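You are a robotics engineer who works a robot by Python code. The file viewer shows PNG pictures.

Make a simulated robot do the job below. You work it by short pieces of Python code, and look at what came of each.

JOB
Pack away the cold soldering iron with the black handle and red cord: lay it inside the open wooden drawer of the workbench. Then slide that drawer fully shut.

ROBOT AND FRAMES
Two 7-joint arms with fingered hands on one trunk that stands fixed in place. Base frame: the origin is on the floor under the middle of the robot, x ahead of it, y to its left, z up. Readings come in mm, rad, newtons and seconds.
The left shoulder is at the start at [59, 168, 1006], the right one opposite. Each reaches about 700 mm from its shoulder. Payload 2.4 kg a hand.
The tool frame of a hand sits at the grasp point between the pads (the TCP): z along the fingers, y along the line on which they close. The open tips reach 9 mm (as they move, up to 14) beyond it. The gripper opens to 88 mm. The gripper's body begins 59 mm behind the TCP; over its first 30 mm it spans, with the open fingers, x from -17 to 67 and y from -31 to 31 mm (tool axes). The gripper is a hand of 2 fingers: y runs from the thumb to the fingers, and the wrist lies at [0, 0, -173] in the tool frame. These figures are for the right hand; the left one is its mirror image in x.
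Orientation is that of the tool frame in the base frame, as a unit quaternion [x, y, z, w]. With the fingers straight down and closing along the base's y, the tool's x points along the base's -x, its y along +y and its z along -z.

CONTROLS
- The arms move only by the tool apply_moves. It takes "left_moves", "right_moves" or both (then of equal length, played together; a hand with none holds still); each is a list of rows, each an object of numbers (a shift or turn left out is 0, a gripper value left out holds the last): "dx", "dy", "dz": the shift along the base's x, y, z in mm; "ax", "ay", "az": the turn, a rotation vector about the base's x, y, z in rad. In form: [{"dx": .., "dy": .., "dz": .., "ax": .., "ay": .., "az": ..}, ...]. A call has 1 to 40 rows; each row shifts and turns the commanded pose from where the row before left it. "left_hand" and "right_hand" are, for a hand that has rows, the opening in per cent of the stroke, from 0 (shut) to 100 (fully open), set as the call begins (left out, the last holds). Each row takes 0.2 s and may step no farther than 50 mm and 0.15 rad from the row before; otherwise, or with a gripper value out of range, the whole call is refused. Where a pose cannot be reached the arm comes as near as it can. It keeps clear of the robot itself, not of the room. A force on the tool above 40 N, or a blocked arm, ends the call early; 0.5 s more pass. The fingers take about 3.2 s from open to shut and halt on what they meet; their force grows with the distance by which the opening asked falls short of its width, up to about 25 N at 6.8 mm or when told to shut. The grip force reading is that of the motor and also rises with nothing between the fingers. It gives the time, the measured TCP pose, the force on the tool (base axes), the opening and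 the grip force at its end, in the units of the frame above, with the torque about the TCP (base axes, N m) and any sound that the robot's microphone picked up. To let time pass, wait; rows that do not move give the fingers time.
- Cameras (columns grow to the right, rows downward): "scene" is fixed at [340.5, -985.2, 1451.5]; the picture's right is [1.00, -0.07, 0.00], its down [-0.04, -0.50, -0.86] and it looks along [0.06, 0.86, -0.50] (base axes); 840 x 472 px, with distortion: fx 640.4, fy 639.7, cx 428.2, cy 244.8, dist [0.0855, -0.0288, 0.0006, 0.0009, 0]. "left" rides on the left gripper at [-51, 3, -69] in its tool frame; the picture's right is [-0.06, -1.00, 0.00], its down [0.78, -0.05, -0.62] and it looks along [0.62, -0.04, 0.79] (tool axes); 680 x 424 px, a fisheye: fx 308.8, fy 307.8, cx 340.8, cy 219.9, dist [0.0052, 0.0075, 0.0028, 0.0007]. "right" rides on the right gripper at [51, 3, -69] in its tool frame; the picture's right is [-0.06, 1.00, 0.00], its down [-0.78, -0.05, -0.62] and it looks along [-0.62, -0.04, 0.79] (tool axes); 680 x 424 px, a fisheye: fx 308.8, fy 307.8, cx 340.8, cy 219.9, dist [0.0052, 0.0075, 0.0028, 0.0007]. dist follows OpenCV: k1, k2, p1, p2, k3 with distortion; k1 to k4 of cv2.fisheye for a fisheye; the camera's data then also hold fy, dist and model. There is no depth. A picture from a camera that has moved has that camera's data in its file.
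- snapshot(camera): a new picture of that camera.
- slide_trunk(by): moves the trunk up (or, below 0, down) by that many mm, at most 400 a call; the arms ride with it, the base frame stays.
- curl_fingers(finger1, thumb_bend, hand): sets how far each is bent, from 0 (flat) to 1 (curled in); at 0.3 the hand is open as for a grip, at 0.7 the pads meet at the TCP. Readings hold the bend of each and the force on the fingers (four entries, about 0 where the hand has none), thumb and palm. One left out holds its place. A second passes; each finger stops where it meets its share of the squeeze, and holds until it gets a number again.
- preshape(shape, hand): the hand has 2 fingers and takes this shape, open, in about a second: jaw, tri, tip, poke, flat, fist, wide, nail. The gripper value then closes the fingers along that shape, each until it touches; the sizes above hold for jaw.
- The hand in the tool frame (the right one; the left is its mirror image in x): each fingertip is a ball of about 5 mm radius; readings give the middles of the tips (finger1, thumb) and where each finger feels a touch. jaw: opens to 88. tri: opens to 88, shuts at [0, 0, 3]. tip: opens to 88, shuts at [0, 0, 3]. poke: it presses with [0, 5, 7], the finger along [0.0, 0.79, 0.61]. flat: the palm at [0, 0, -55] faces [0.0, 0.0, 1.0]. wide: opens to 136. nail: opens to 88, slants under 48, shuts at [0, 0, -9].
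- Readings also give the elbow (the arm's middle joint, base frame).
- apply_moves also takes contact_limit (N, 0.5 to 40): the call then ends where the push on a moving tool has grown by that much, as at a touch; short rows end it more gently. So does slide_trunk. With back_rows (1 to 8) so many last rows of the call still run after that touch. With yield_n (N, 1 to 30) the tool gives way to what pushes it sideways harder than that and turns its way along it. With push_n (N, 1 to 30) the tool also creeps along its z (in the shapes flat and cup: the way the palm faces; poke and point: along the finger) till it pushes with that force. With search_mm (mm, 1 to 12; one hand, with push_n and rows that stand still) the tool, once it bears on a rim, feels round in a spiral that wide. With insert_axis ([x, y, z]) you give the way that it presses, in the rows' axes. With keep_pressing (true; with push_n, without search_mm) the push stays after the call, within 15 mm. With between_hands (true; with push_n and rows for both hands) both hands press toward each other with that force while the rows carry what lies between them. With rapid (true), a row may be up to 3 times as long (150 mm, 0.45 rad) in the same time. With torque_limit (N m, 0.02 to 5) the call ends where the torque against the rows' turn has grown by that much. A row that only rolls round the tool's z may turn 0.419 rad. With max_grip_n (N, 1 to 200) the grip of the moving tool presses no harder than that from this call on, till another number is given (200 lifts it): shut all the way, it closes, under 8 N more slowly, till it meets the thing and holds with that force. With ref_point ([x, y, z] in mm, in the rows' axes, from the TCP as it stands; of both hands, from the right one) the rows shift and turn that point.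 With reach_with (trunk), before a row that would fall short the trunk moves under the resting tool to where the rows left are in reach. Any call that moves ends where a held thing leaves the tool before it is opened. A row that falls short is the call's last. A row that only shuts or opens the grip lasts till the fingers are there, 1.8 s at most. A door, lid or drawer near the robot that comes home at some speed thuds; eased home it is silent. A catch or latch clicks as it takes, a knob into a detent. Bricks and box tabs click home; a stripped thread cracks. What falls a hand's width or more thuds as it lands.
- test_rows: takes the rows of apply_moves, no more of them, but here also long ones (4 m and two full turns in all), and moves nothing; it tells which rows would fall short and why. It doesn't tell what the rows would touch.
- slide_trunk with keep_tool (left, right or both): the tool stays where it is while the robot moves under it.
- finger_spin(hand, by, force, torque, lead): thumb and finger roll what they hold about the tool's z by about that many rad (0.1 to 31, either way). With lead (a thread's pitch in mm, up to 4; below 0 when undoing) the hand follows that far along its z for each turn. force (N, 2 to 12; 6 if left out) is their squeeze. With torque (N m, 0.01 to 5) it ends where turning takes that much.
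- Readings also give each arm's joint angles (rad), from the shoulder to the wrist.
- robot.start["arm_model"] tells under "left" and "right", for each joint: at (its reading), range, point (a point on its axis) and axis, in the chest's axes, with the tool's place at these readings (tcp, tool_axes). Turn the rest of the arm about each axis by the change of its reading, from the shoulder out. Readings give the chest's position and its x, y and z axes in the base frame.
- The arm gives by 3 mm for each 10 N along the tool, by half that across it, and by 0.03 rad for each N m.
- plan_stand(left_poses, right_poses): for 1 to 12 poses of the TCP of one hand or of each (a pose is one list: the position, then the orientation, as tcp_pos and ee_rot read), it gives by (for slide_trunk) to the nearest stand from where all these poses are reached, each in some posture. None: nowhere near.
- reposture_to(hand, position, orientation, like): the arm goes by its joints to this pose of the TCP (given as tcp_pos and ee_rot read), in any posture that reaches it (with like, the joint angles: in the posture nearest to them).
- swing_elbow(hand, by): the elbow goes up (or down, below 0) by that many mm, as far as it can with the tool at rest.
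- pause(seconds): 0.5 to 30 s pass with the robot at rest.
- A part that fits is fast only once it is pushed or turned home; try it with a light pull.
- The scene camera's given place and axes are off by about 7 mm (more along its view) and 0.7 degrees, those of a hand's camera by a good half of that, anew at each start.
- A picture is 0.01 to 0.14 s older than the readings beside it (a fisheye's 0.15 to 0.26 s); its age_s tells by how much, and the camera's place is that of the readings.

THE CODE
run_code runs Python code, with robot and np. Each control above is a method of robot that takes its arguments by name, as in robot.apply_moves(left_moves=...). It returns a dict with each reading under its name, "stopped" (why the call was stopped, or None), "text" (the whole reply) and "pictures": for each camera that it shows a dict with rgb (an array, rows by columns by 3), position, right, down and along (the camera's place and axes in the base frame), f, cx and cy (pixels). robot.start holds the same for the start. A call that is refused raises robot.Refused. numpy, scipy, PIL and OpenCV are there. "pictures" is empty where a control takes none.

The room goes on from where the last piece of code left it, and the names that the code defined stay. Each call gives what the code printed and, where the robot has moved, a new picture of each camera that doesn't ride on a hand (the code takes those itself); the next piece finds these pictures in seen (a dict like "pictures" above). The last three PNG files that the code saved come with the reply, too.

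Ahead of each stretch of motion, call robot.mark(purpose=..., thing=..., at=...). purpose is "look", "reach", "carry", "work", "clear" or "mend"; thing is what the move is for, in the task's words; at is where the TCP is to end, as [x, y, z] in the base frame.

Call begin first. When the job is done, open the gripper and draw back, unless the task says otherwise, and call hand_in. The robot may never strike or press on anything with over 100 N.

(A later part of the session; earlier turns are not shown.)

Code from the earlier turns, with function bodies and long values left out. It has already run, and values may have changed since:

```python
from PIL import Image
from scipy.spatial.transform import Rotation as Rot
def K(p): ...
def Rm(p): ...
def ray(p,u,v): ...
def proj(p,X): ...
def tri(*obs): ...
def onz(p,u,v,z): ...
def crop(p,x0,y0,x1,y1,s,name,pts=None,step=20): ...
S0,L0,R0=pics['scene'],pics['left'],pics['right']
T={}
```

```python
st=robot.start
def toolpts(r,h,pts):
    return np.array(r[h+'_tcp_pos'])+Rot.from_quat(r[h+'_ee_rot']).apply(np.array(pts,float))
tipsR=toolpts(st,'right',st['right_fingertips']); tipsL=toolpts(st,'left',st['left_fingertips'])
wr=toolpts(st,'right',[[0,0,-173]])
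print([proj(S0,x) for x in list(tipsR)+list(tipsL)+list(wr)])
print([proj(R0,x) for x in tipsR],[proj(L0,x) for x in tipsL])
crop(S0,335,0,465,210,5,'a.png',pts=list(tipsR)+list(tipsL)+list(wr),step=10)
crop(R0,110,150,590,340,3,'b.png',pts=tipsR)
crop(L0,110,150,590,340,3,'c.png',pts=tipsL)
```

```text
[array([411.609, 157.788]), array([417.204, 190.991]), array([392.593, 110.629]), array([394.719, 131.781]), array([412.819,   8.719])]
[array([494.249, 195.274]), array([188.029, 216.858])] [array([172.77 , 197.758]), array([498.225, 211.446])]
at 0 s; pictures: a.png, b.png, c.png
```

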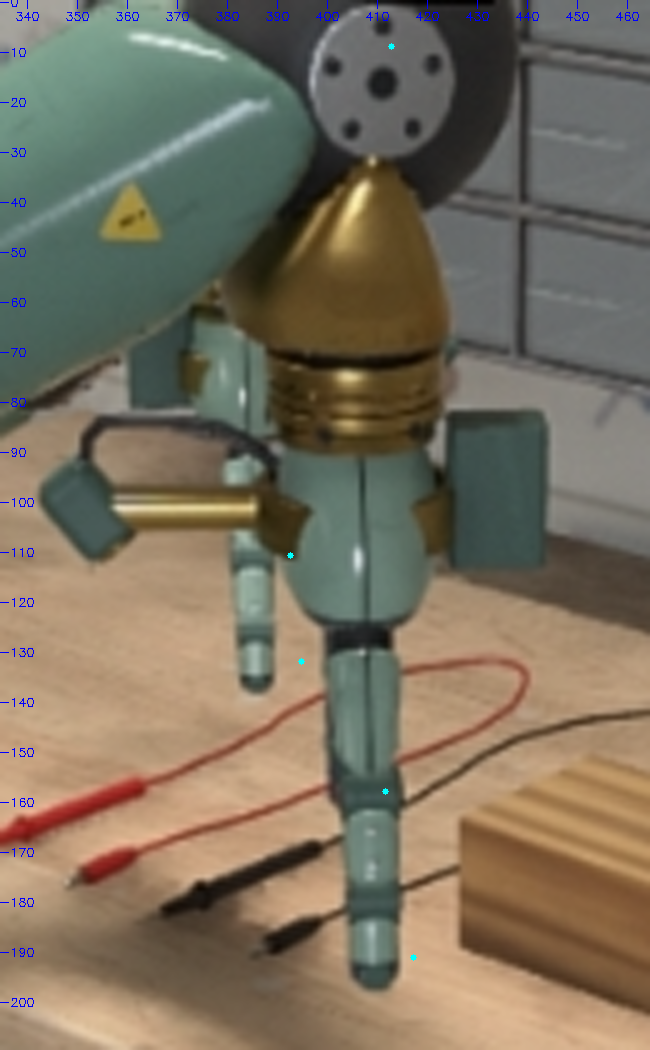

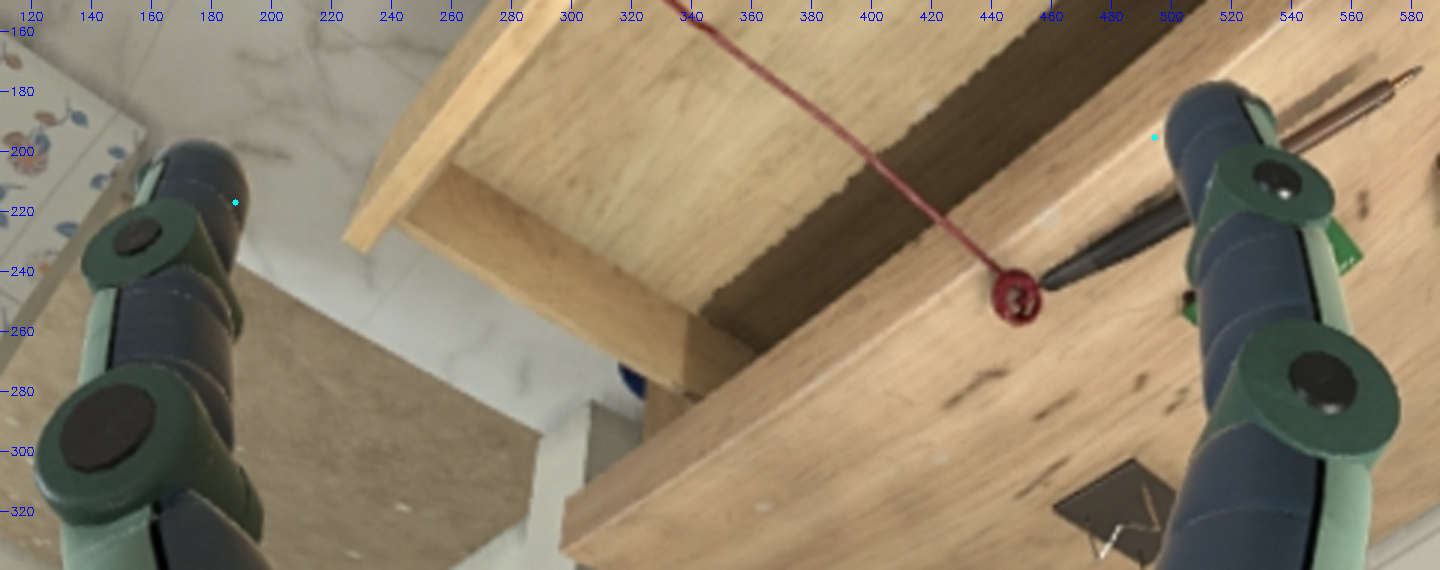

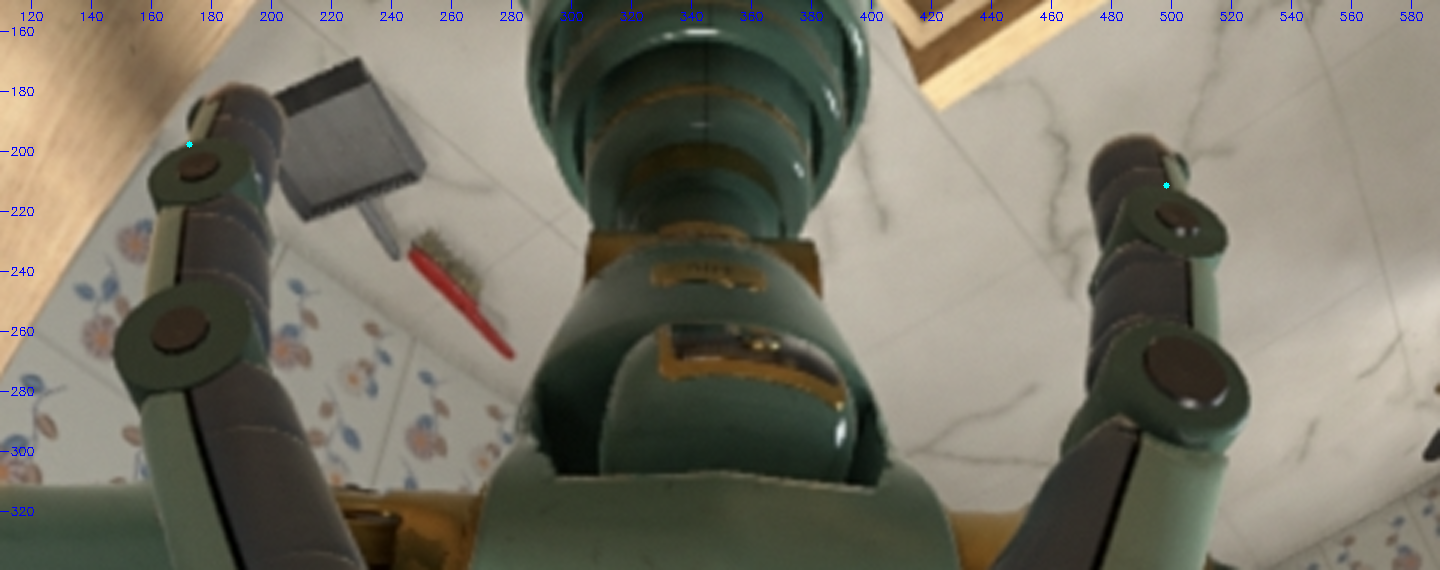

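```python
from scipy.optimize import least_squares
S0['cam']='scene';L0['cam']='left';R0['cam']='right'
CI={'scene':0,'left':1,'right':2}
def corr(p,c):
    c=c[6*CI[p['cam']]:6*CI[p['cam']]+6]; R=Rm(p); q=dict(p)
    q['position']=np.array(p['position'])+R@c[:3]; R2=R@Rot.from_rotvec(c[3:]).as_matrix()
    q['right'],q['down'],q['along']=R2.T; return q
OBS={
'tip':[(S0,471.7,222),(R0,583.7,172)],'barrel_end':[(S0,480,226.7),(R0,573,178.7)],
'handle_end':[(S0,574,281.5),(R0,457,244)],'boot':[(S0,559.5,273.5),(R0,474,236)],
'coil':[(S0,578.2,282.5),(R0,448.5,248.5)],'spot':[(S0,551,287.5),(R0,459,222.8)],
'kink':[(S0,510.5,379),(R0,342,157)],'plugtop':[(S0,476.5,451),(R0,303.5,109)],
'pullR':[(S0,471.5,448.5),(R0,318,101)],'pullL':[(S0,416,414),(R0,363,52)],
'frontL_out':[(S0,298,306.7),(L0,423.3,186.7)],'frontL_in':[(S0,306,302),(L0,416,178)],
'shadowL':[(S0,404.5,261.5),(R0,583.3,72.3)],'shadowR':[(S0,727,411),(R0,337,280.5)],
'spotfloor':[(S0,498.5,379.3),(R0,420.5,131.5)],'spotfloor2':[(S0,486,337),(R0,481.5,130.5)],
'probe_red':[(S0,331.7,168.5),(L0,98,173.5)],'probe_blk':[(S0,367.5,182),(L0,126.5,112.5)],
'clip_blk':[(S0,388.7,189),(L0,143.5,71.5)],'pcbfar':[(S0,541,219.5),(R0,564,235)],'pcbnear':[(S0,575,251),(R0,503.5,253)]}
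NT=[[0,49,3],[0,-50,3]]
tR=toolpts(st,'right',NT); tL=toolpts(st,'left',NT)
KN=[(R0,515,194,tR[0],3),(R0,176,213,tR[1],3),(L0,189.5,193,tL[0],3),(L0,487.5,210,tL[1],3),(S0,409.7,193,tR[1],1),(S0,385.7,135,tL[1],1)]
sig=np.array([5,5,10,.009,.009,.009]+[3,3,6,.005,.005,.005]*2)
def BA():
    global C,P
    ks=list(OBS); X0=np.array([tri(*OBS[k])[0] for k in ks])
    def f(x):
        c=x[:18]*sig; X=x[18:].reshape(-1,3); r=list(x[:18]); cache={}
        def cc(p):
            if id(p) not in cache: cache[id(p)]=corr(p,c)
            return cache[id(p)]
        for k,Xk in zip(ks,X):
            for p,u,v in OBS[k]: r+=list((proj(cc(p),Xk)-[u,v])/0.8)
        for p,u,v,Xk,s in KN: r+=list((proj(cc(p),Xk)-[u,v])/s)
        return np.array(r)
    s=least_squares(f,np.r_[np.zeros(18),X0.ravel()],loss='soft_l1')
    C=s.x[:18]*sig; P=dict(zip(ks,s.x[18:].reshape(-1,3)))
    print('cost',s.cost,'\n',C.reshape(3,6), 'known res',s.fun[-2*len(KN):].round(1))
BA()
U=np.array([1,-1,0])/2**.5; W=np.array([1,1,0])/2**.5; Z=np.array([0,0,1.])
def uw(X): return np.array([np.dot(X,U),np.dot(X,W),X[2]]).round(1)
def xyz(u,w,z): return u*U+w*W+z*Z
for k in P: print(k,P[k].round(1),uw(P[k]))
Sc,Lc,Rc=corr(S0,C),corr(L0,C),corr(R0,C)
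zf=P['frontL_out'][2]
print('frontR',uw(onz(Rc,223.5,229,zf)),uw(onz(Rc,231,234,zf)))
zt=P['spot'][2]
print('edge',[uw(onz(Sc,u,v,zt)) for u,v in [(470,256.3),(600,310),(730,363),(820,401.5)]],[uw(onz(Rc,u,v,zt)) for u,v in [(296,333),(450,226),(540,153),(650,54)]])
zb=P['spotfloor'][2]
print('floor corners',uw(onz(Rc,260.5,204,zb)),uw(onz(Rc,363,267,zb)),uw(onz(Rc,571,96,zb)),uw(onz(Rc,513,0,zb)),uw(onz(Lc,407,135,zb)),uw(onz(Sc,356,329,zb)))
```

```text
cost 7.729651591568283 
 [[ 0.337  1.105 -0.81   0.004  0.012 -0.001]
 [-0.621  0.906 -7.464  0.001  0.001 -0.002]
 [-1.179  1.287  7.178  0.002 -0.001  0.005]] known res [-0.3 -0.1  0.1  0.1 -0.2  0.2  0.1 -0.1 -0.5  0.4  1.1 -0.9]
tip [506.9  18.1 913.4] [345.6 371.2 913.4]
barrel_end [519.6   3.8 910.9] [364.8 370.1 910.9]
handle_end [ 645.8 -154.3  891.6] [565.7 347.6 891.6]
boot [ 629.4 -130.   892.8] [537.  353.2 892.8]
coil [ 646.7 -170.2  899.7] [577.6 336.9 899.7]
spot [ 610.  -155.2  883.1] [541.1 321.5 883.1]
kink [ 513.9 -321.8  846.9] [591.  135.8 846.9]
plugtop [ 462.9 -376.   772.1] [593.2  61.4 772.1]
pullR [ 458.9 -354.7  753.6] [575.3  73.7 753.6]
pullL [ 386.2 -282.3  752.2] [472.7  73.5 752.2]
frontL_out [201.8 -97.6 826.1] [211.7  73.7 826.1]
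frontL_in [214.1 -84.6 825.8] [211.2  91.5 825.8]
shadowL [385.9  69.9 803.3] [223.5 322.3 803.3]
shadowR [ 814.4 -352.1  800.5] [824.8 326.9 800.5]
spotfloor [ 530.2 -185.3  724. ] [505.9 243.9 724. ]
spotfloor2 [529.4 -66.5 719.3] [421.4 327.3 719.3]
probe_red [241.4 337.2 887.6] [-67.8 409.2 887.6]
probe_blk [320.4 260.7 887.1] [ 42.2 410.9 887.1]
clip_blk [363.8 229.  884.4] [ 95.3 419.1 884.4]
pcbfar [641.4  49.5 896.5] [418.5 488.5 896.5]
pcbnear [672.6 -65.4 894.3] [521.8 429.4 894.3]
frontR [835.1  74.2 826.1] [836.1  90.5 826.1]
edge [array([385.9, 314.2, 883.1]), array([627.8, 316.8, 883.1]), array([812.4, 320.1, 883.1]), array([917.1, 318.5, 883.1])] [array([942.3, 314.8, 883.1]), array([554.2, 315.8, 883.1]), array([383.7, 315.9, 883.1]), array([138.7, 319.9, 883.1])]
floor corners [820.5 119.9 724. ] [817.3 400.8 724. ] [229.7 402.1 724. ] [227.5 181.8 724. ] [227.4 103.5 724. ] [229. 184. 724.]
at 0 s; pictures: none, as the robot has not moved
```

```python
def ori(yaw_deg,tilt_deg=0,roll_deg=0):
    # yaw: direction of -tool x (deg, base); tilt: fingers lean toward that direction; roll: fingers lean toward +tool y
    R0_=Rot.from_quat([0,1,0,0])
    return Rot.from_euler('z',yaw_deg,degrees=True)*Rot.from_euler('x',roll_deg,degrees=True)*Rot.from_euler('y',-tilt_deg,degrees=True)*R0_
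print(ori(-51,20,10).as_matrix())
def row(dp,dr): return dict(dx=float(dp[0]),dy=float(dp[1]),dz=float(dp[2]),ax=float(dr[0]),ay=float(dr[1]),az=float(dr[2]))
def longrows(p0,r0,wps):
    rows=[]
    for p,r in wps:
        rows.append(row(np.array(p)-p0,(r*r0.inv()).as_rotvec())); p0=np.array(p);r0=r
    return rows
pR=np.array(st['right_tcp_pos']); rR=Rot.from_quat(st['right_ee_rot'])
G=xyz(485,356.3,898); print(G)
for t,ro in [(0,0),(10,0),(20,0),(10,10),(15,10)]:
    o=ori(-51,t,ro)
    print(t,ro,robot.test_rows(right_moves=longrows(pR,rR,[(G+[0,0,80],o),(G,o)]))['text'])
    print('   ',robot.plan_stand(right_poses=[list(G+[0,0,80])+list(o.as_quat()),list(G)+list(o.as_quat())])['text'])
```

```text
[[-0.545  0.765  0.342]
 [ 0.768  0.62  -0.163]
 [-0.337  0.174 -0.925]]
[594.889 -91.005 898.   ]
0 0 right hand would fall short: row 1, 2 (row 1: the arm is stretched; short by 69.0 mm and 0.157 rad; no clear posture reaches the last pose from here; it does with the tool turned by [0.332, -0.401, 0.0] rad about the base axes; with reach_with the robot looks for a place from which the rows are in reach)
right fingertips at the last pose, as now bent (base frame): [[631.0, -58.0, 895.0], [555.0, -120.0, 896.0]]
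    by: None
10 0 right hand would fall short: row 1, 2 (row 1: the arm is stretched; short by 38.0 mm and 0.087 rad; no clear posture reaches the last pose from here; it does with the tool turned by [-0.035, -0.262, 0.035] rad about the base axes; with reach_with the robot looks for a place from which the rows are in reach)
right fingertips at the last pose, as now bent (base frame): [[632.0, -59.0, 895.0], [555.0, -120.0, 896.0]]
    by: None
20 0 right hand would fall short: row 1 (row 1: the arm is stretched; short by 11.0 mm and 0.035 rad; another posture of the arm reaches the last pose; with reach_with the robot looks for a place from which the rows are in reach)
right fingertips at the last pose, as now bent (base frame): [[632.0, -59.0, 896.0], [556.0, -121.0, 897.0]]
    by: None
10 10 every row is in reach
right fingertips at the last pose, as now bent (base frame): [[632.0, -59.0, 904.0], [556.0, -120.0, 888.0]]
    by: None
15 10 every row is in reach
right fingertips at the last pose, as now bent (base frame): [[632.0, -59.0, 904.0], [556.0, -120.0, 888.0]]
    by: None
at 0 s; pictures: scene
```

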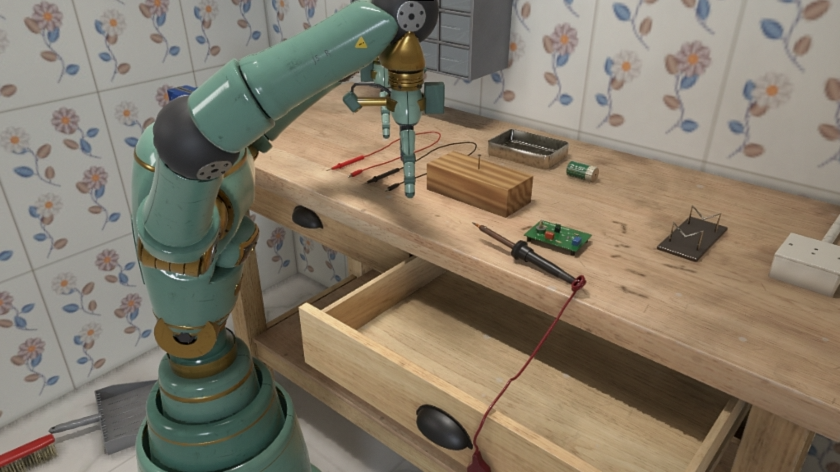

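```python
from scipy.spatial.transform import Slerp
from scipy.interpolate import PchipInterpolator
cur=st
def pose(h='right'): return np.array(cur[h+'_tcp_pos'],float),Rot.from_quat(cur[h+'_ee_rot'])
def path(wps,step=35,rstep=0.11,h='right',ease=True,start=None):
    p0,r0=start or pose(h)
    ps=[p0]+[np.array(p,float) for p,r in wps]; rs=[r0]+[r for p,r in wps]
    d=[max(np.linalg.norm(ps[i+1]-ps[i])/step,(rs[i+1]*rs[i].inv()).magnitude()/rstep,1e-3) for i in range(len(wps))]
    s=np.r_[0,np.cumsum(d)]
    fp=PchipInterpolator(s,np.array(ps)); fr=Slerp(s,Rot.concatenate(rs))
    n=int(np.ceil(s[-1]))
    w=np.ones(n)
    if ease: w=np.r_[0.35,0.7,np.ones(max(n-2,0)),0.7,0.35] if n>1 else np.ones(2)
    t=np.r_[0,np.cumsum(w)]/w.sum()*s[-1]; t[-1]=s[-1]; t=np.clip(t,0,s[-1])
    Pp=fp(t); Rr=fr(t)
    return [row(Pp[i+1]-Pp[i],(Rr[i+1]*Rr[i].inv()).as_rotvec()) for i in range(len(t)-1)]
def show(h='right'):
    p,r=pose(h)
    print('t',cur['time_s'],'stopped',cur['stopped'],'| tcp',p,'uw',uw(p),'z-axis',r.apply([0,0,1]))
    print('  F',cur[h+'_wrist_force'],'T',cur[h+'_torque'],'width',cur[h+'_grip_width'],'gf',cur[h+'_grip_force'],'ff',cur[h+'_finger forces'],'tips',cur[h+'_fingertips'])
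    print('  q',cur[h+'_joint angles'],'elbow',cur[h+'_elbow'],'chest',cur['chest position'])
def go(rows,h='right',**kw):
    global cur
    cur=robot.apply_moves(**{h+'_moves':rows},**kw); show(h); return cur
def snap(c):
    p=robot.snapshot(camera=c)['pictures'][c]; p['cam']=c; return p
def save(p,name,s=2):
    im=Image.fromarray(p['rgb']); im.resize((int(im.width*s),int(im.height*s)),Image.LANCZOS).save(name)
OG=ori(-51,14,9)
pre=G-OG.apply([0,0,1])*65
rows=path([(pre,OG)])
print(len(rows),robot.test_rows(right_moves=rows+path([(G,OG)],start=(pre,OG)))['text'])
robot.mark(purpose='reach',thing='soldering iron',at=[float(x) for x in G])
go(rows,right_hand=50)
print(cur['text'])
R1=snap('right');S1=snap('scene'); r1=cur
save(R1,'a.png')
```

```text
13 every row is in reach
right fingertips at the last pose, as now bent (base frame): [[632.0, -59.0, 903.0], [556.0, -120.0, 889.0]]
t 3.8 stopped None | tcp [576.1 -82.7 961.9] uw [465.8 348.9 961.9] z-axis [ 0.274 -0.092 -0.957]
  F [0.1, 0.8, -0.8] T [-0.03, 0.01, 0.01] width 43.6 gf 0.0 ff [0.0, 0.1, 0.0, 0.1, 0.0, 0.1] tips [[-0.9, 27.0, 3.9], [-0.5, -27.1, 3.5]]
  q [2.236, 0.157, -2.171, 0.916, 2.032, -1.342, -0.044] elbow [302.7, -184.5, 1123.0] chest [43.0, 0.6, 1009.5]
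time_s: 3.8
left_tcp_pos: [356.3, 24.5, 1099.5]
left_ee_rot: [0.0, 1.0, 0.001, 0.0]
left_wrist_force: [1.0, 1.4, -0.5]
left_torque: [0.01, -0.01, -0.05]
left_grip_width: 87.8
left_grip_force: 0.1
left_shape: jaw
left_bend: [0.3, 0.3]
left_finger forces: [0.0, 0.1, 0.0, 0.0, 0.0, 0.0]
left_fingertips: [[0.4, 49.8, 2.0], [-0.3, -50.2, 2.6]]
left_joint angles: [2.302, 0.34, -1.328, 1.477, 2.121, -2.011, 2.902]
left_elbow: [276.1, 235.4, 1154.6]
right_tcp_pos: [576.1, -82.7, 961.9]
right_ee_rot: [0.434, 0.889, 0.019, 0.145]
right_wrist_force: [0.1, 0.8, -0.8]
right_torque: [-0.03, 0.01, 0.01]
right_grip_width: 43.6
right_grip_force: 0.0
right_shape: jaw
right_bend: [0.5, 0.5]
right_finger forces: [0.0, 0.1, 0.0, 0.1, 0.0, 0.1]
right_fingertips: [[-0.9, 27.0, 3.9], [-0.5, -27.1, 3.5]]
right_joint angles: [2.236, 0.157, -2.171, 0.916, 2.032, -1.342, -0.044]
right_elbow: [302.7, -184.5, 1123.0]
right joints allow a turn about the tool's z of: [3.142, -2.967]
trunk travel left (down, up): [-238.0, 612.0]
chest position: [43.0, 0.6, 1009.5]
chest axes: [[0.9871, 0.0, -0.1602], [0.0, 1.0, 0.0], [0.1602, 0.0, 0.9871]]
at 4 s; pictures: scene, a.png
```

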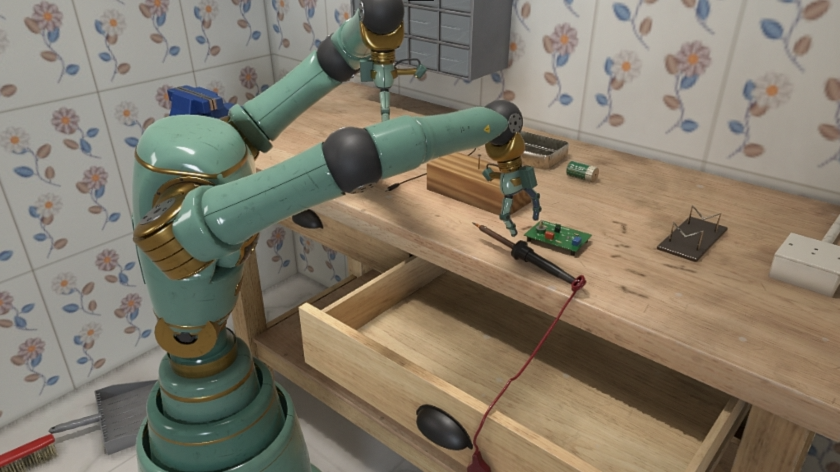

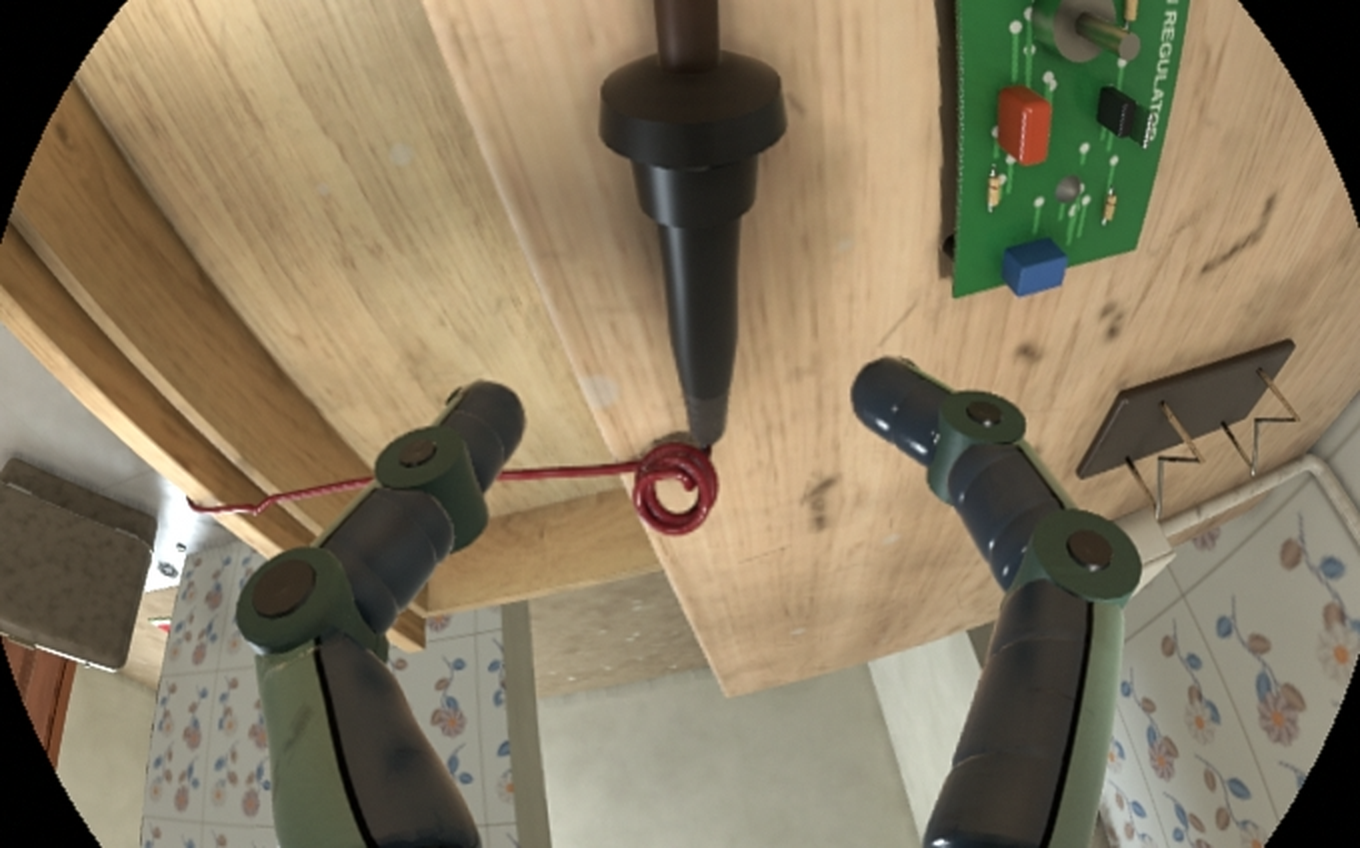

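```python
t1=toolpts(r1,'right',r1['right_fingertips'])
crop(corr(S1,C),470,160,610,300,7,'a.png',pts=list(t1),step=10)
crop(corr(R1,C),260,0,600,300,3,'b.png',pts=[P[k] for k in P]+list(t1)+[G])
crop(corr(S1,C),590,190,750,310,7,'c.png',step=10)
```

```text
at 4 s; pictures: a.png, b.png, c.png
```

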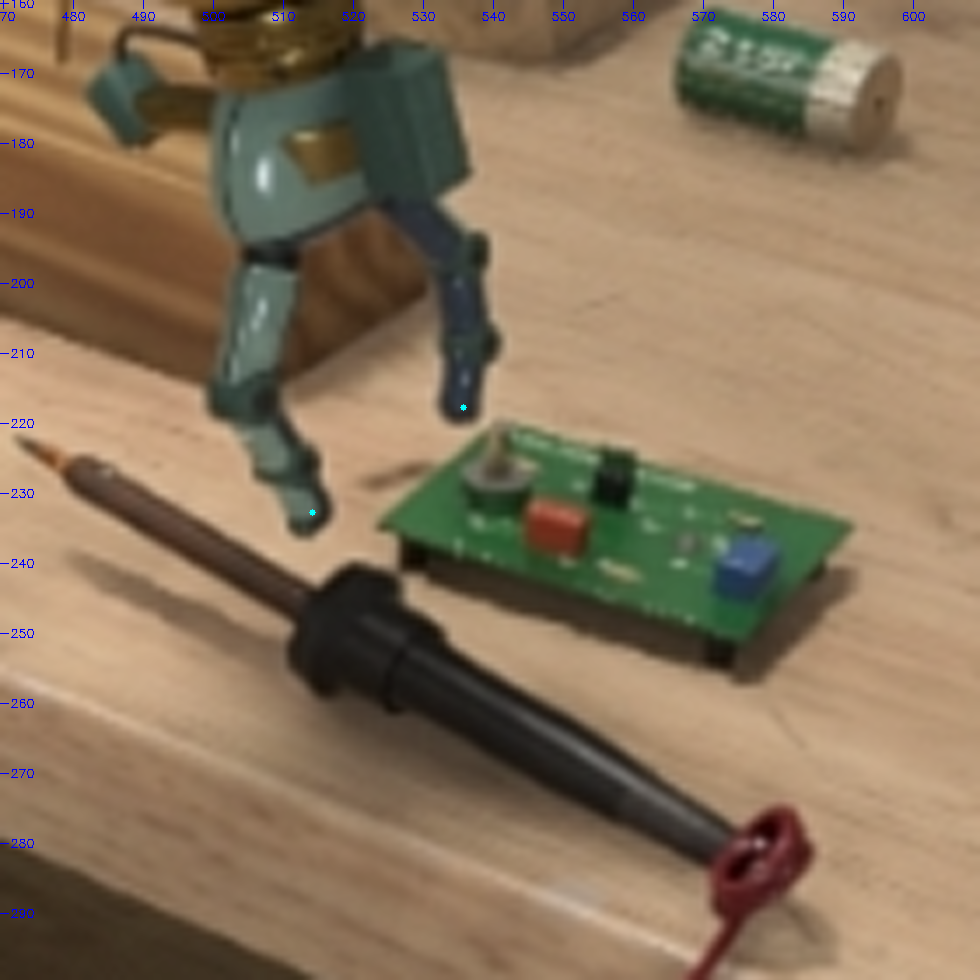

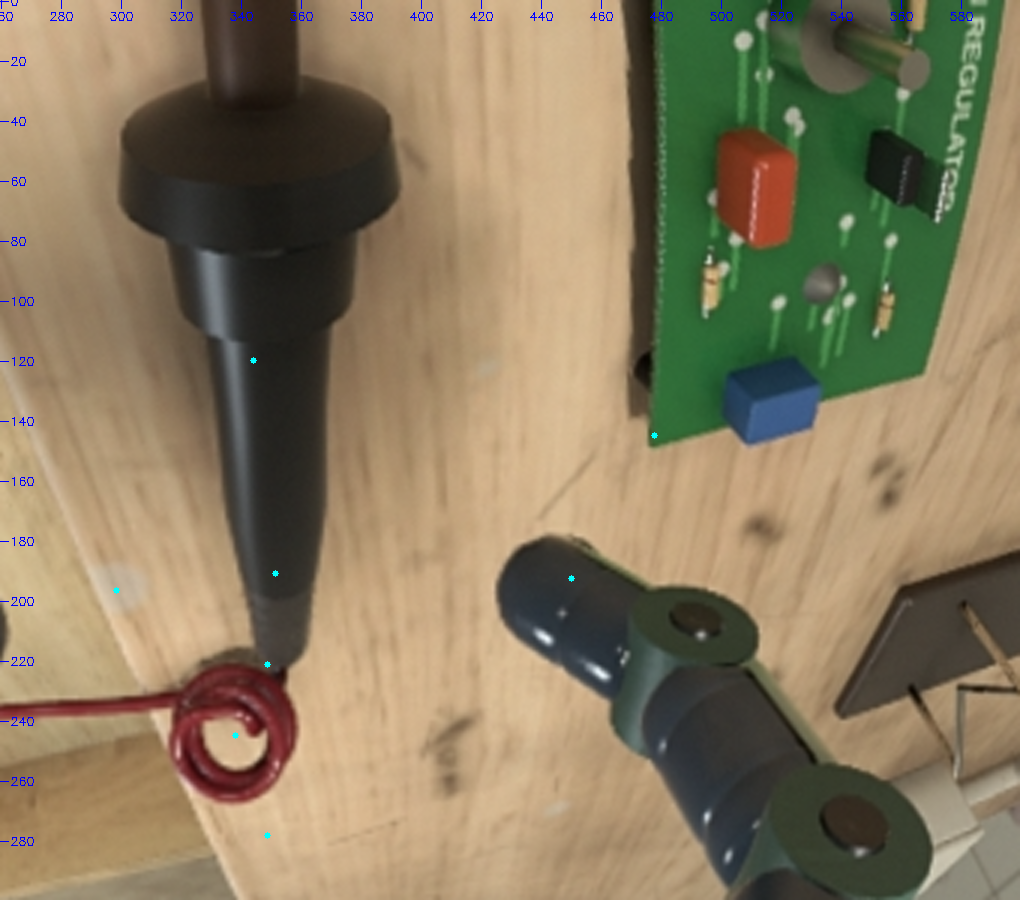

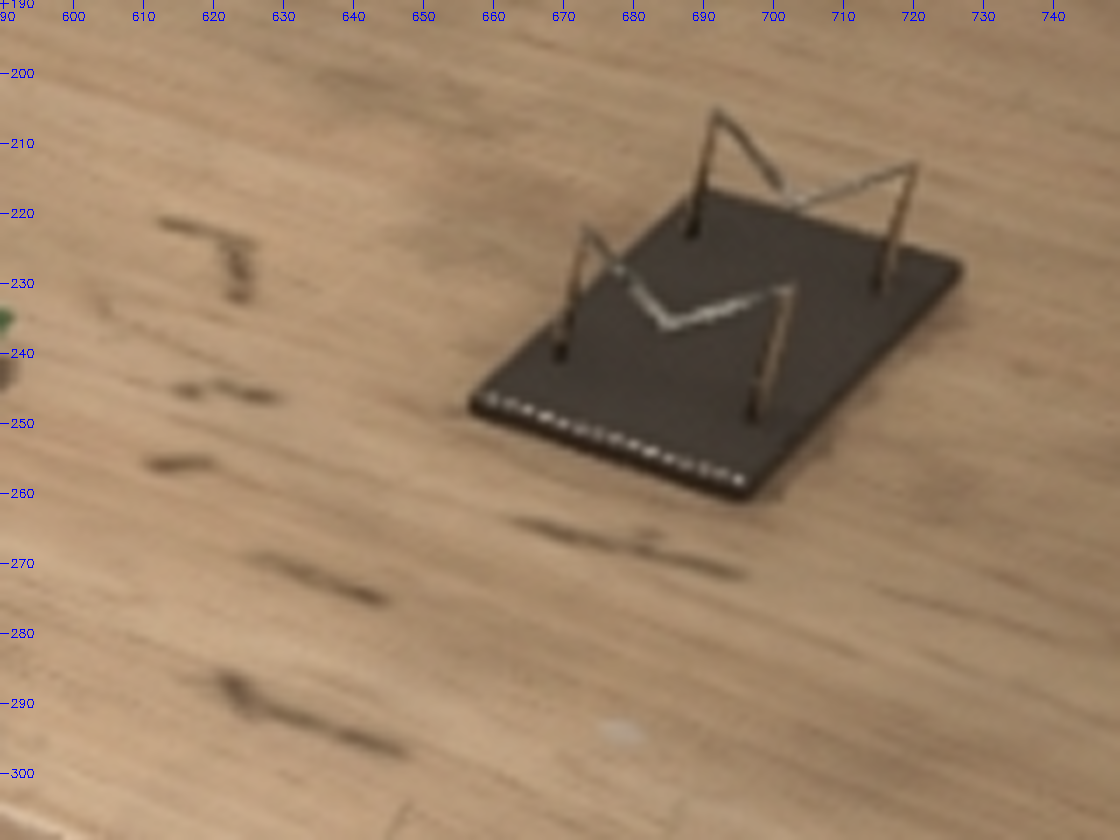

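```python
OBS['spot'].append((R1,300,195)); OBS['pcbnear'].append((R1,476,148.5)); OBS['coil'].append((R1,337.5,244)); OBS['handle_end'].append((R1,353,221))
OBS['pcbR']=[(S0,591.5,234.7),(R1,567.5,124)]
OBS['burn']=[(S0,615,255.8),(R1,513.5,175.5),(R0,489.5,277.5)]
OBS['spot3']=[(S0,678,294),(R1,445.5,269)]
OBS['standc']=[(S0,656.5,247),(R1,560.5,196),(R0,488,303)]
OBS['benchcorner']=[(R0,296,333),(R1,363,348.5)]
OBS['spotfloor'].append((R1,200.5,77))
OBS['frontR_in']=[(R0,231,234),(R1,212,324)]
KN+=[(S1,513.5,233,t1[1],1),(S1,535.3,217.3,t1[0],1),(R1,444,197,t1[0],4),(R1,243,209,t1[1],4)]
BA()
for k in P: print(k,P[k].round(1),uw(P[k]))
Sc,Rc1=corr(S0,C),corr(R1,C)
# handle axis as the intersection of two planes
def plane(p,a,b):
    o,d1=ray(p,*a);_,d2=ray(p,*b);n=np.cross(d1,d2);n/=np.linalg.norm(n);return n,n@o
n,dd=plane(Sc,(480,226.7),(574,281.5))
for (ul,ur,v) in [(300,393,58),(317,378,92),(329,369.5,120),(331.5,369,145),(334,368.5,170),(341.5,364,196)]:
    o,d=ray(Rc1,(ul+ur)/2,v); t=(dd-n@o)/(n@d); X=o+t*d
    ang=np.arccos(ray(Rc1,ul,v)[1]@ray(Rc1,ur,v)[1])
    print(v,X.round(1),uw(X),'dia',round(2*t*np.sin(ang/2),1))
```

```text
cost 15.26601136756451 
 [[-0.09   1.486 -3.024  0.005  0.013  0.001]
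 [-0.568  0.882 -7.571  0.    -0.    -0.001]
 [-0.301  0.744  6.622  0.002 -0.003  0.007]] known res [-1.3  0.4 -0.1  0.9 -0.2  0.3  0.1 -0.1 -0.7  0.5  0.7 -0.5  0.2 -0.5
 -0.2  0.1  0.7 -0.7  1.1 -1. ]
tip [507.7  19.3 912.6] [345.4 372.7 912.6]
barrel_end [520.5   5.  910. ] [364.6 371.6 910. ]
handle_end [ 648.8 -153.1  890.7] [567.  350.5 890.7]
boot [ 630.4 -129.4  891.6] [537.3 354.3 891.6]
coil [ 647.  -170.1  898.5] [577.8 337.3 898.5]
spot [ 611.3 -154.2  881.3] [541.3 323.2 881.3]
kink [ 514.  -321.6  845.6] [590.8 136.  845.6]
plugtop [ 462.5 -375.8  770.6] [592.8  61.3 770.6]
pullR [ 458.6 -354.4  752. ] [574.9  73.6 752. ]
pullL [ 385.8 -281.5  750.8] [471.8  73.7 750.8]
frontL_out [201.7 -97.4 826.4] [211.5  73.7 826.4]
frontL_in [213.9 -84.5 826.1] [211.   91.5 826.1]
shadowL [386.4  71.1 802.6] [222.9 323.6 802.6]
shadowR [ 815.1 -353.   799. ] [826.  326.8 799. ]
spotfloor [ 529.9 -185.1  723.2] [505.6 243.8 723.2]
spotfloor2 [529.9 -65.7 718. ] [421.2 328.2 718. ]
probe_red [242.4 335.9 889.1] [-66.1 409.  889.1]
probe_blk [321.  259.8 888.3] [ 43.3 410.7 888.3]
clip_blk [364.2 228.3 885.4] [ 96.1 419.  885.4]
pcbfar [642.7  50.4 895.6] [418.9 490.1 895.6]
pcbnear [673.  -66.7 895.2] [523.1 428.7 895.2]
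pcbR [718.9 -12.6 895.3] [517.2 499.4 895.3]
burn [744.4 -67.3 881.5] [573.9 478.8 881.5]
spot3 [ 802.  -187.4  882.2] [699.6 434.6 882.2]
standc [822.9 -49.4 885. ] [616.8 547.  885. ]
benchcorner [ 895.7 -446.1  880.7] [948.8 317.9 880.7]
frontR_in [ 654.3 -527.8  825.6] [835.8  89.5 825.6]
58 [577.8 -64.9 900.5] [454.5 362.6 900.5] dia 34.8
92 [587.7 -77.5 899.1] [470.3 360.8 899.1] dia 24.9
120 [597.6 -89.2 897.3] [485.7 359.5 897.3] dia 18.0
145 [ 607.5 -101.4  895.7] [501.2 357.9 895.7] dia 18.0
170 [ 619.2 -115.6  893.8] [519.5 356.1 893.8] dia 18.2
196 [ 634.4 -133.6  891.1] [543.1 354.1 891.1] dia 13.3
at 4 s; pictures: none, as the robot has not moved
```

```python
G=np.array([607.3,-101.4,896.3])
rows=path([(G,OG)],step=16)
print(robot.test_rows(right_moves=rows)['text'])
robot.mark(purpose='reach',thing='soldering iron',at=[float(x) for x in G])
go(rows,right_hand=42)
R2=snap('right'); save(R2,'a.png')
```

```text
every row is in reach
right fingertips at the last pose, as now bent (base frame): [[628.0, -86.0, 896.0], [587.0, -119.0, 889.0]]
t 5.7 stopped None | tcp [ 607.7 -102.4  895.9] uw [502.1 357.3 895.9] z-axis [ 0.271 -0.095 -0.958]
  F [-1.1, 0.5, 0.0] T [0.0, -0.01, -0.01] width 36.6 gf 0.0 ff [0.1, 0.1, 0.1, 0.0, 0.1, 0.0] tips [[0.1, 22.8, 2.7], [-0.2, -24.1, 4.0]]
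  q [2.033, 0.122, -2.162, 0.709, 1.97, -1.267, -0.155] elbow [320.9, -178.0, 1070.3] chest [43.2, 0.7, 1009.5]
at 6 s; pictures: scene, a.png
```

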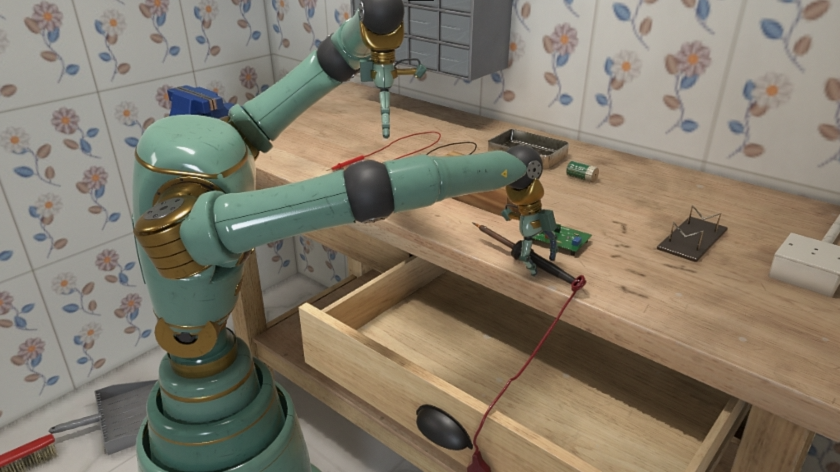

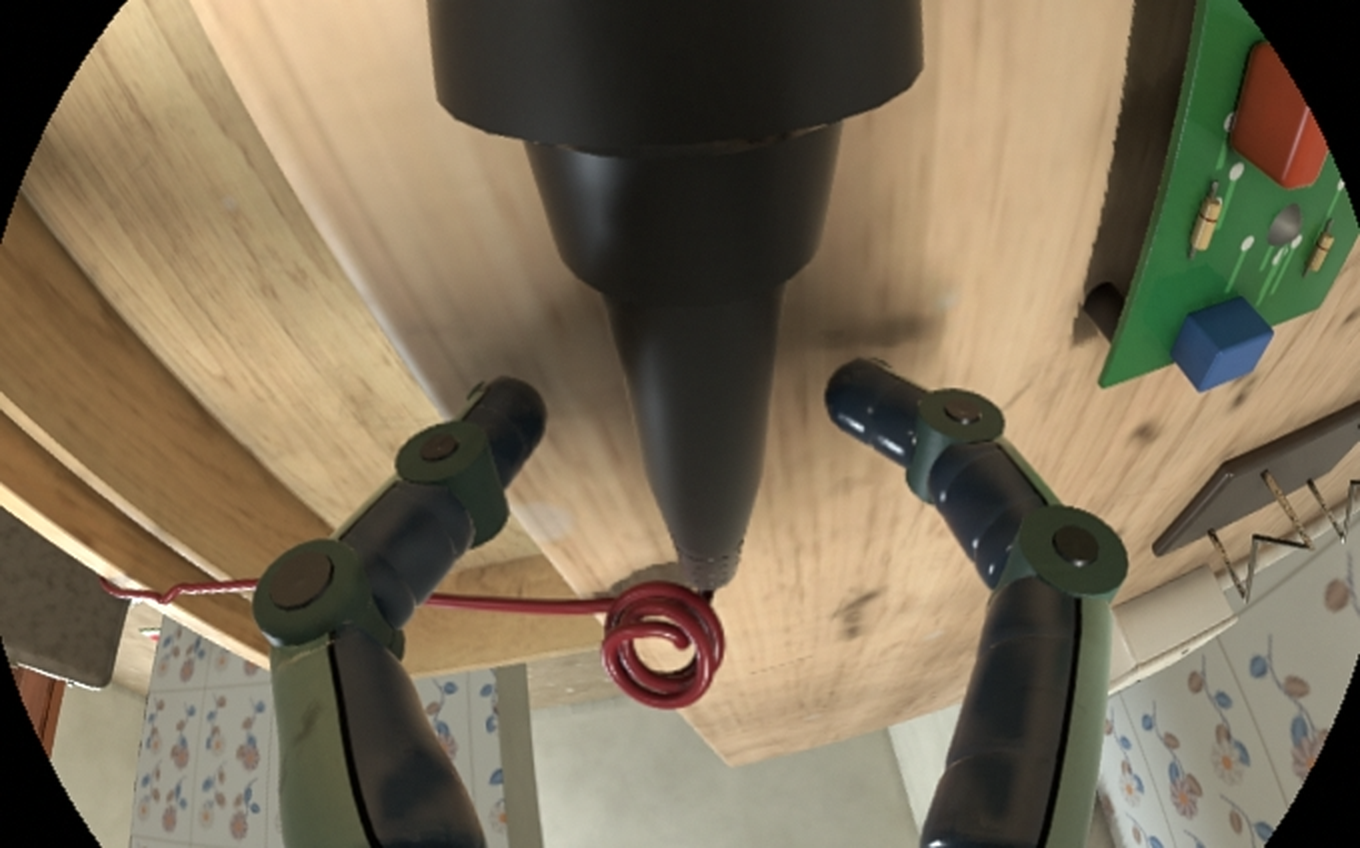

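```python
go([row([1.1,0.9,-0.5],[0,0,0])]+[row([0,0,0],[0,0,0])]*3,right_hand=0)
R3=snap('right'); save(R3,'a.png'); S3=snap('scene'); crop(S3,460,190,620,320,7,'b.png'); r3=cur
```

```text
t 7.6 stopped None | tcp [ 608.8 -101.7  897. ] uw [502.4 358.6 897. ] z-axis [ 0.271 -0.095 -0.958]
  F [-1.1, -0.1, 0.6] T [0.01, -0.01, -0.03] width 13.5 gf 25.1 ff [23.3, 0.0, 0.0, 0.0, 23.4, 0.1] tips [[-0.5, 13.3, 3.1], [0.3, -8.1, 2.9]]
  q [2.028, 0.113, -2.161, 0.691, 1.97, -1.272, -0.161] elbow [320.6, -173.6, 1072.0] chest [43.2, 0.6, 1009.5]
at 8 s; pictures: scene, a.png, b.png
```

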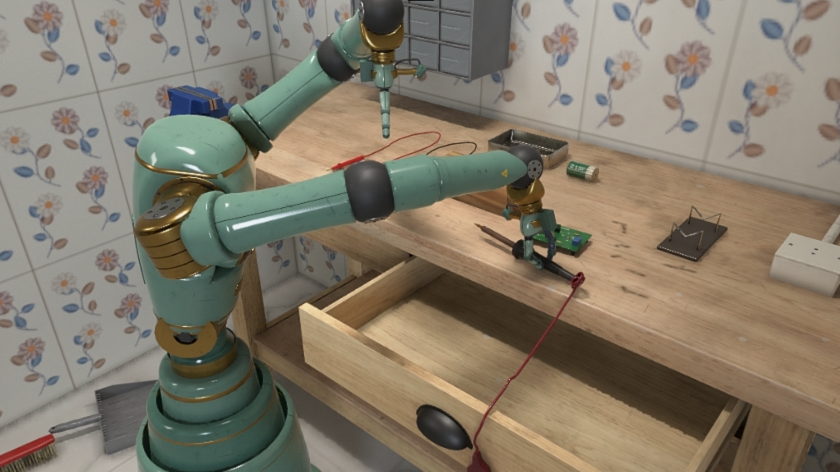

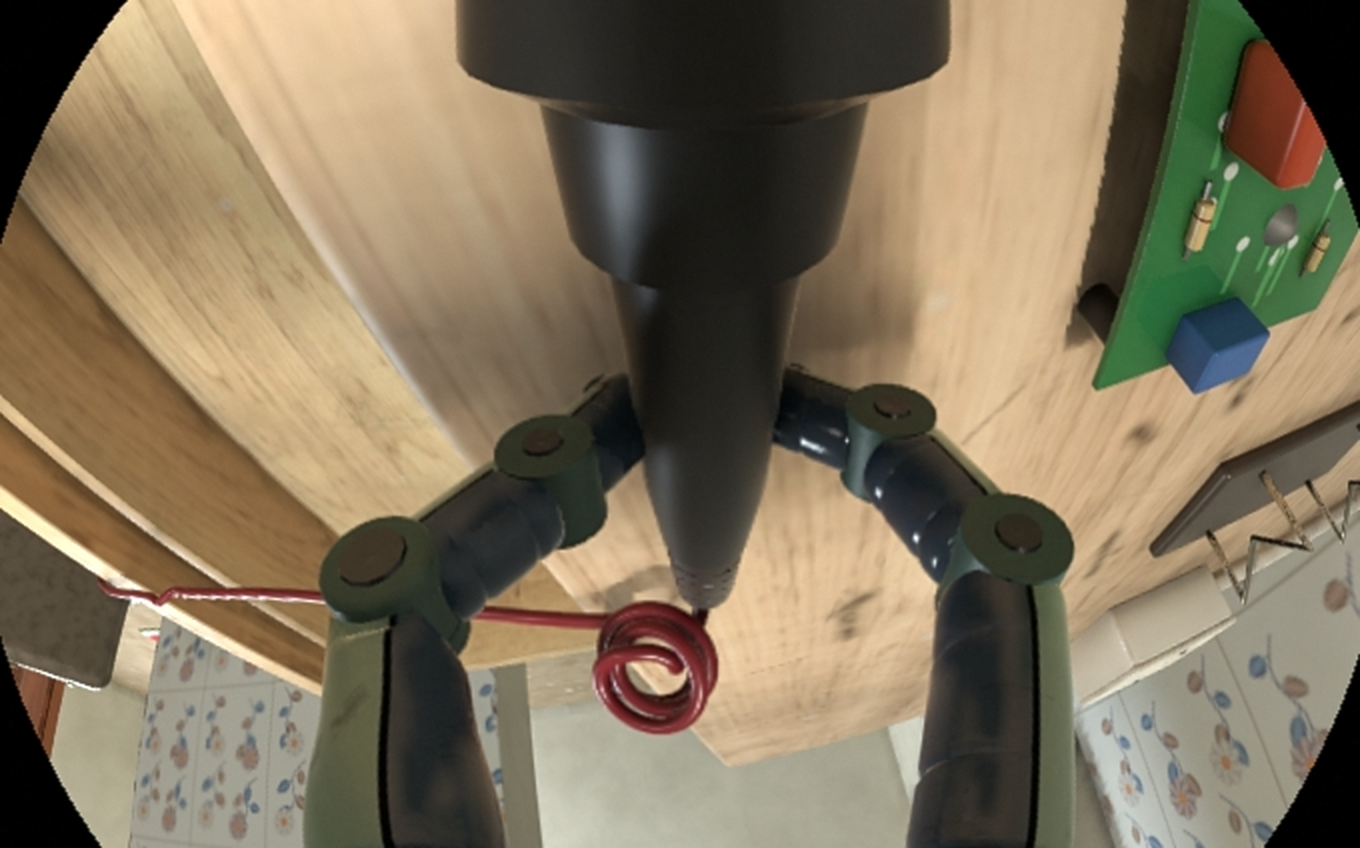

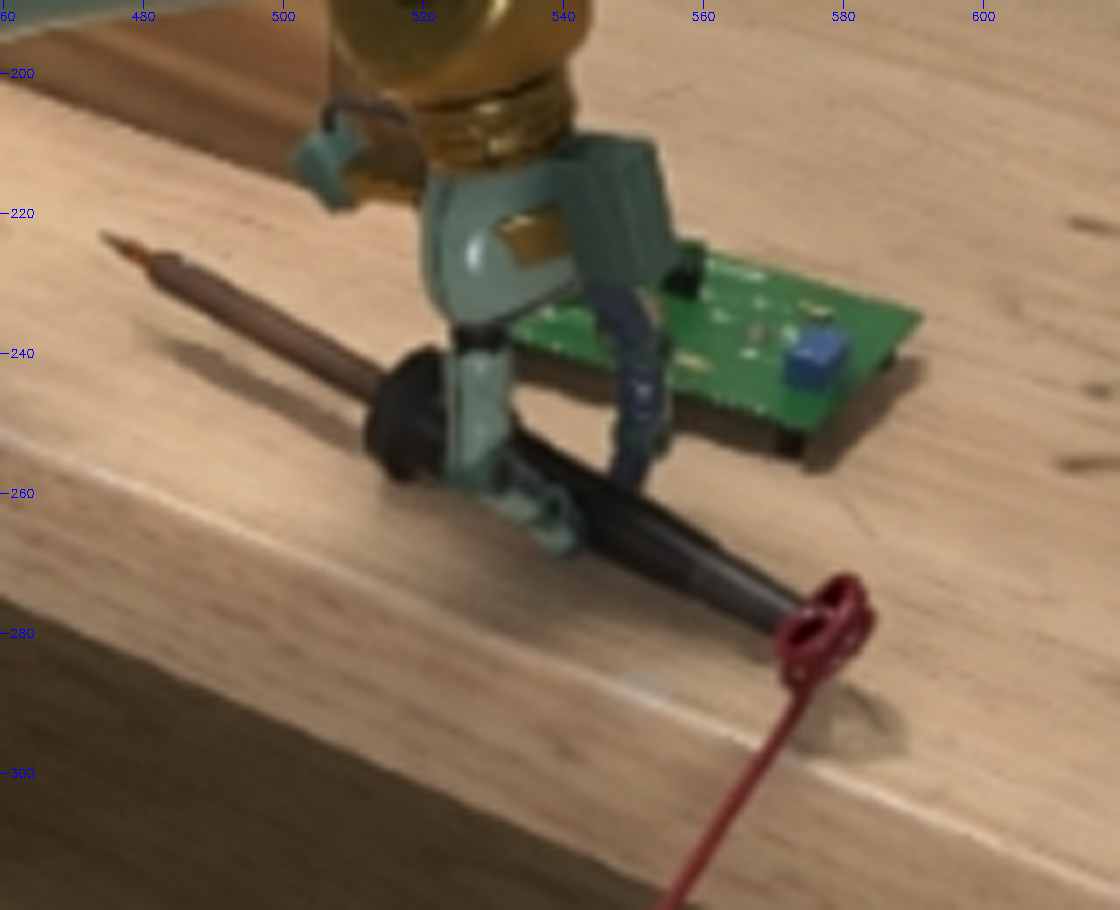

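```python
p,r=pose()
Ht=r.inv().apply(xyz(572,349,896)-p); print('cord root in tool',Ht)
def atH(H,o): return (xyz(*H)-o.apply(Ht),o)
for yaw,t,ro in [(-51,14,9),(-51,25,20),(-51,14,45),(-51,14,70),(-45,30,30),(-30,40,10),(-30,30,30),(-30,55,10),(-45,20,60),(-20,45,0)]:
    o=ori(yaw,t,ro); sl=Slerp([0,1],Rot.concatenate([r,o]))
    wps=[atH((580,335,960),r),atH((595,280,1060),sl(.4)),atH((610,210,1140),sl(.8)),atH((620,170,1200),o),atH((630,170,1250),o),atH((700,200,1250),o),atH((740,200,1150),o)]
    print(yaw,t,ro,robot.test_rows(right_moves=longrows(p,r,wps))['text'].split('\n')[0][:260])
```

```text
cord root in tool [-67.94   -2.33   17.765]
-51 14 9 right hand would fall short: row 4, 5, 6, 7 (row 4: the arm is stretched; short by 73.0 mm and 0.0 rad; no clear posture reaches the last pose from here; with reach_with the robot looks for a place from which the rows are in reach)
-51 25 20 right hand would fall short: row 5, 6, 7 (row 5: the arm is stretched; short by 23.0 mm and 0.0 rad; no clear posture reaches the last pose from here; it does with the tool turned by [-0.105, -0.506, 0.017] rad about the base axes; with reach_with the robot lo
-51 14 45 right hand would fall short: row 6, 7 (row 6: the arm is stretched; short by 72.0 mm and 0.0 rad; the last pose is in reach with the trunk moved by 150.0 mm; with reach_with the robot looks for a place from which the rows are in reach)
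-51 14 70 right hand would fall short: row 6 (row 6: the arm is stretched; short by 5.0 mm and 0.0 rad; another posture of the arm reaches the last pose; with reach_with the robot looks for a place from which the rows are in reach)
-45 30 30 right hand would fall short: row 6, 7 (row 6: the arm is stretched; short by 57.0 mm and 0.0 rad; the last pose is in reach with the trunk moved by 50.0 mm; with reach_with the robot looks for a place from which the rows are in reach)
-30 40 10 right hand would fall short: row 6, 7 (row 6: the arm is stretched; short by 38.0 mm and 0.0 rad; the last pose is in reach with the trunk moved by 50.0 mm; with reach_with the robot looks for a place from which the rows are in reach)
-30 30 30 right hand would fall short: row 6, 7 (row 6: the arm is stretched; short by 59.0 mm and 0.0 rad; the last pose is in reach with the trunk moved by 100.0 mm; with reach_with the robot looks for a place from which the rows are in reach)
-30 55 10 every row is in reach
-45 20 60 right hand would fall short: row 6, 7 (row 6: the arm is stretched; short by 22.0 mm and 0.0 rad; another posture of the arm reaches the last pose; with reach_with the robot looks for a place from which the rows are in reach)
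-20 45 0 right hand would fall short: row 6, 7 (row 6: the arm is stretched; short by 15.0 mm and 0.0 rad; another posture of the arm reaches the last pose; with reach_with the robot looks for a place from which the rows are in reach)
at 8 s; pictures: scene
```

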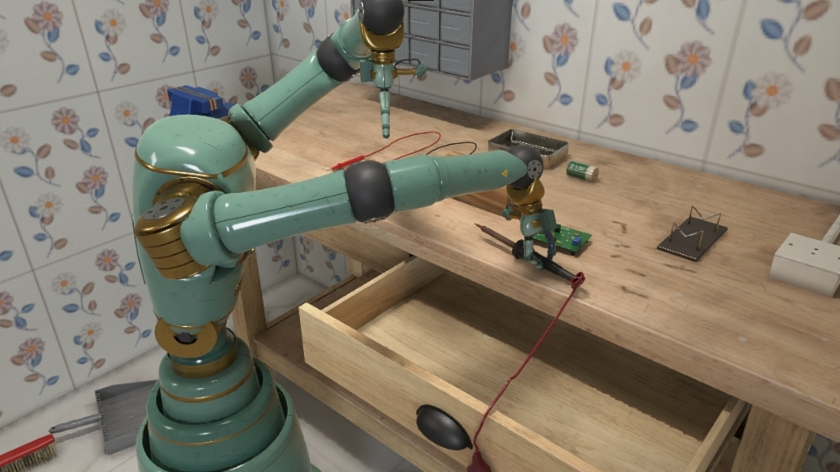

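```python
OH=ori(-32,52,14); sl=Slerp([0,1],Rot.concatenate([r,OH]))
wps=[atH((574,345,940),r),atH((595,280,1060),sl(.4)),atH((606,225,1120),sl(.65))]
rows=path(wps,step=24,rstep=0.07)
print(len(rows),robot.test_rows(right_moves=rows)['text'])
robot.mark(purpose='carry',thing='soldering iron',at=[float(x) for x in atH((630,170,1250),OH)[0]])
go(rows)
R4=snap('right'); save(R4,'a.png'); S4=snap('scene'); save(S4,'b.png'); L4=snap('left'); save(L4,'c.png',1.5); r4=cur
```

```text
13 every row is in reach
right fingertips at the last pose, as now bent (base frame): [[552.0, -213.0, 1092.0], [539.0, -228.0, 1088.0]]
t 11.5 stopped None | tcp [ 542.1 -222.3 1091.5] uw [ 540.5  226.1 1091.5] z-axis [ 0.592 -0.246 -0.767]
  F [0.0, -0.7, -1.8] T [0.0, 0.0, -0.02] width 13.5 gf 25.0 ff [23.1, 0.0, 0.0, 0.0, 23.4, 0.1] tips [[-0.5, 13.3, 3.1], [0.3, -8.1, 2.9]]
  q [2.562, 0.625, -2.082, 1.388, 1.6, -1.361, -0.15] elbow [225.3, -307.3, 1172.2] chest [43.1, -0.7, 1009.1]
at 12 s; pictures: scene, a.png, b.png, c.png
```

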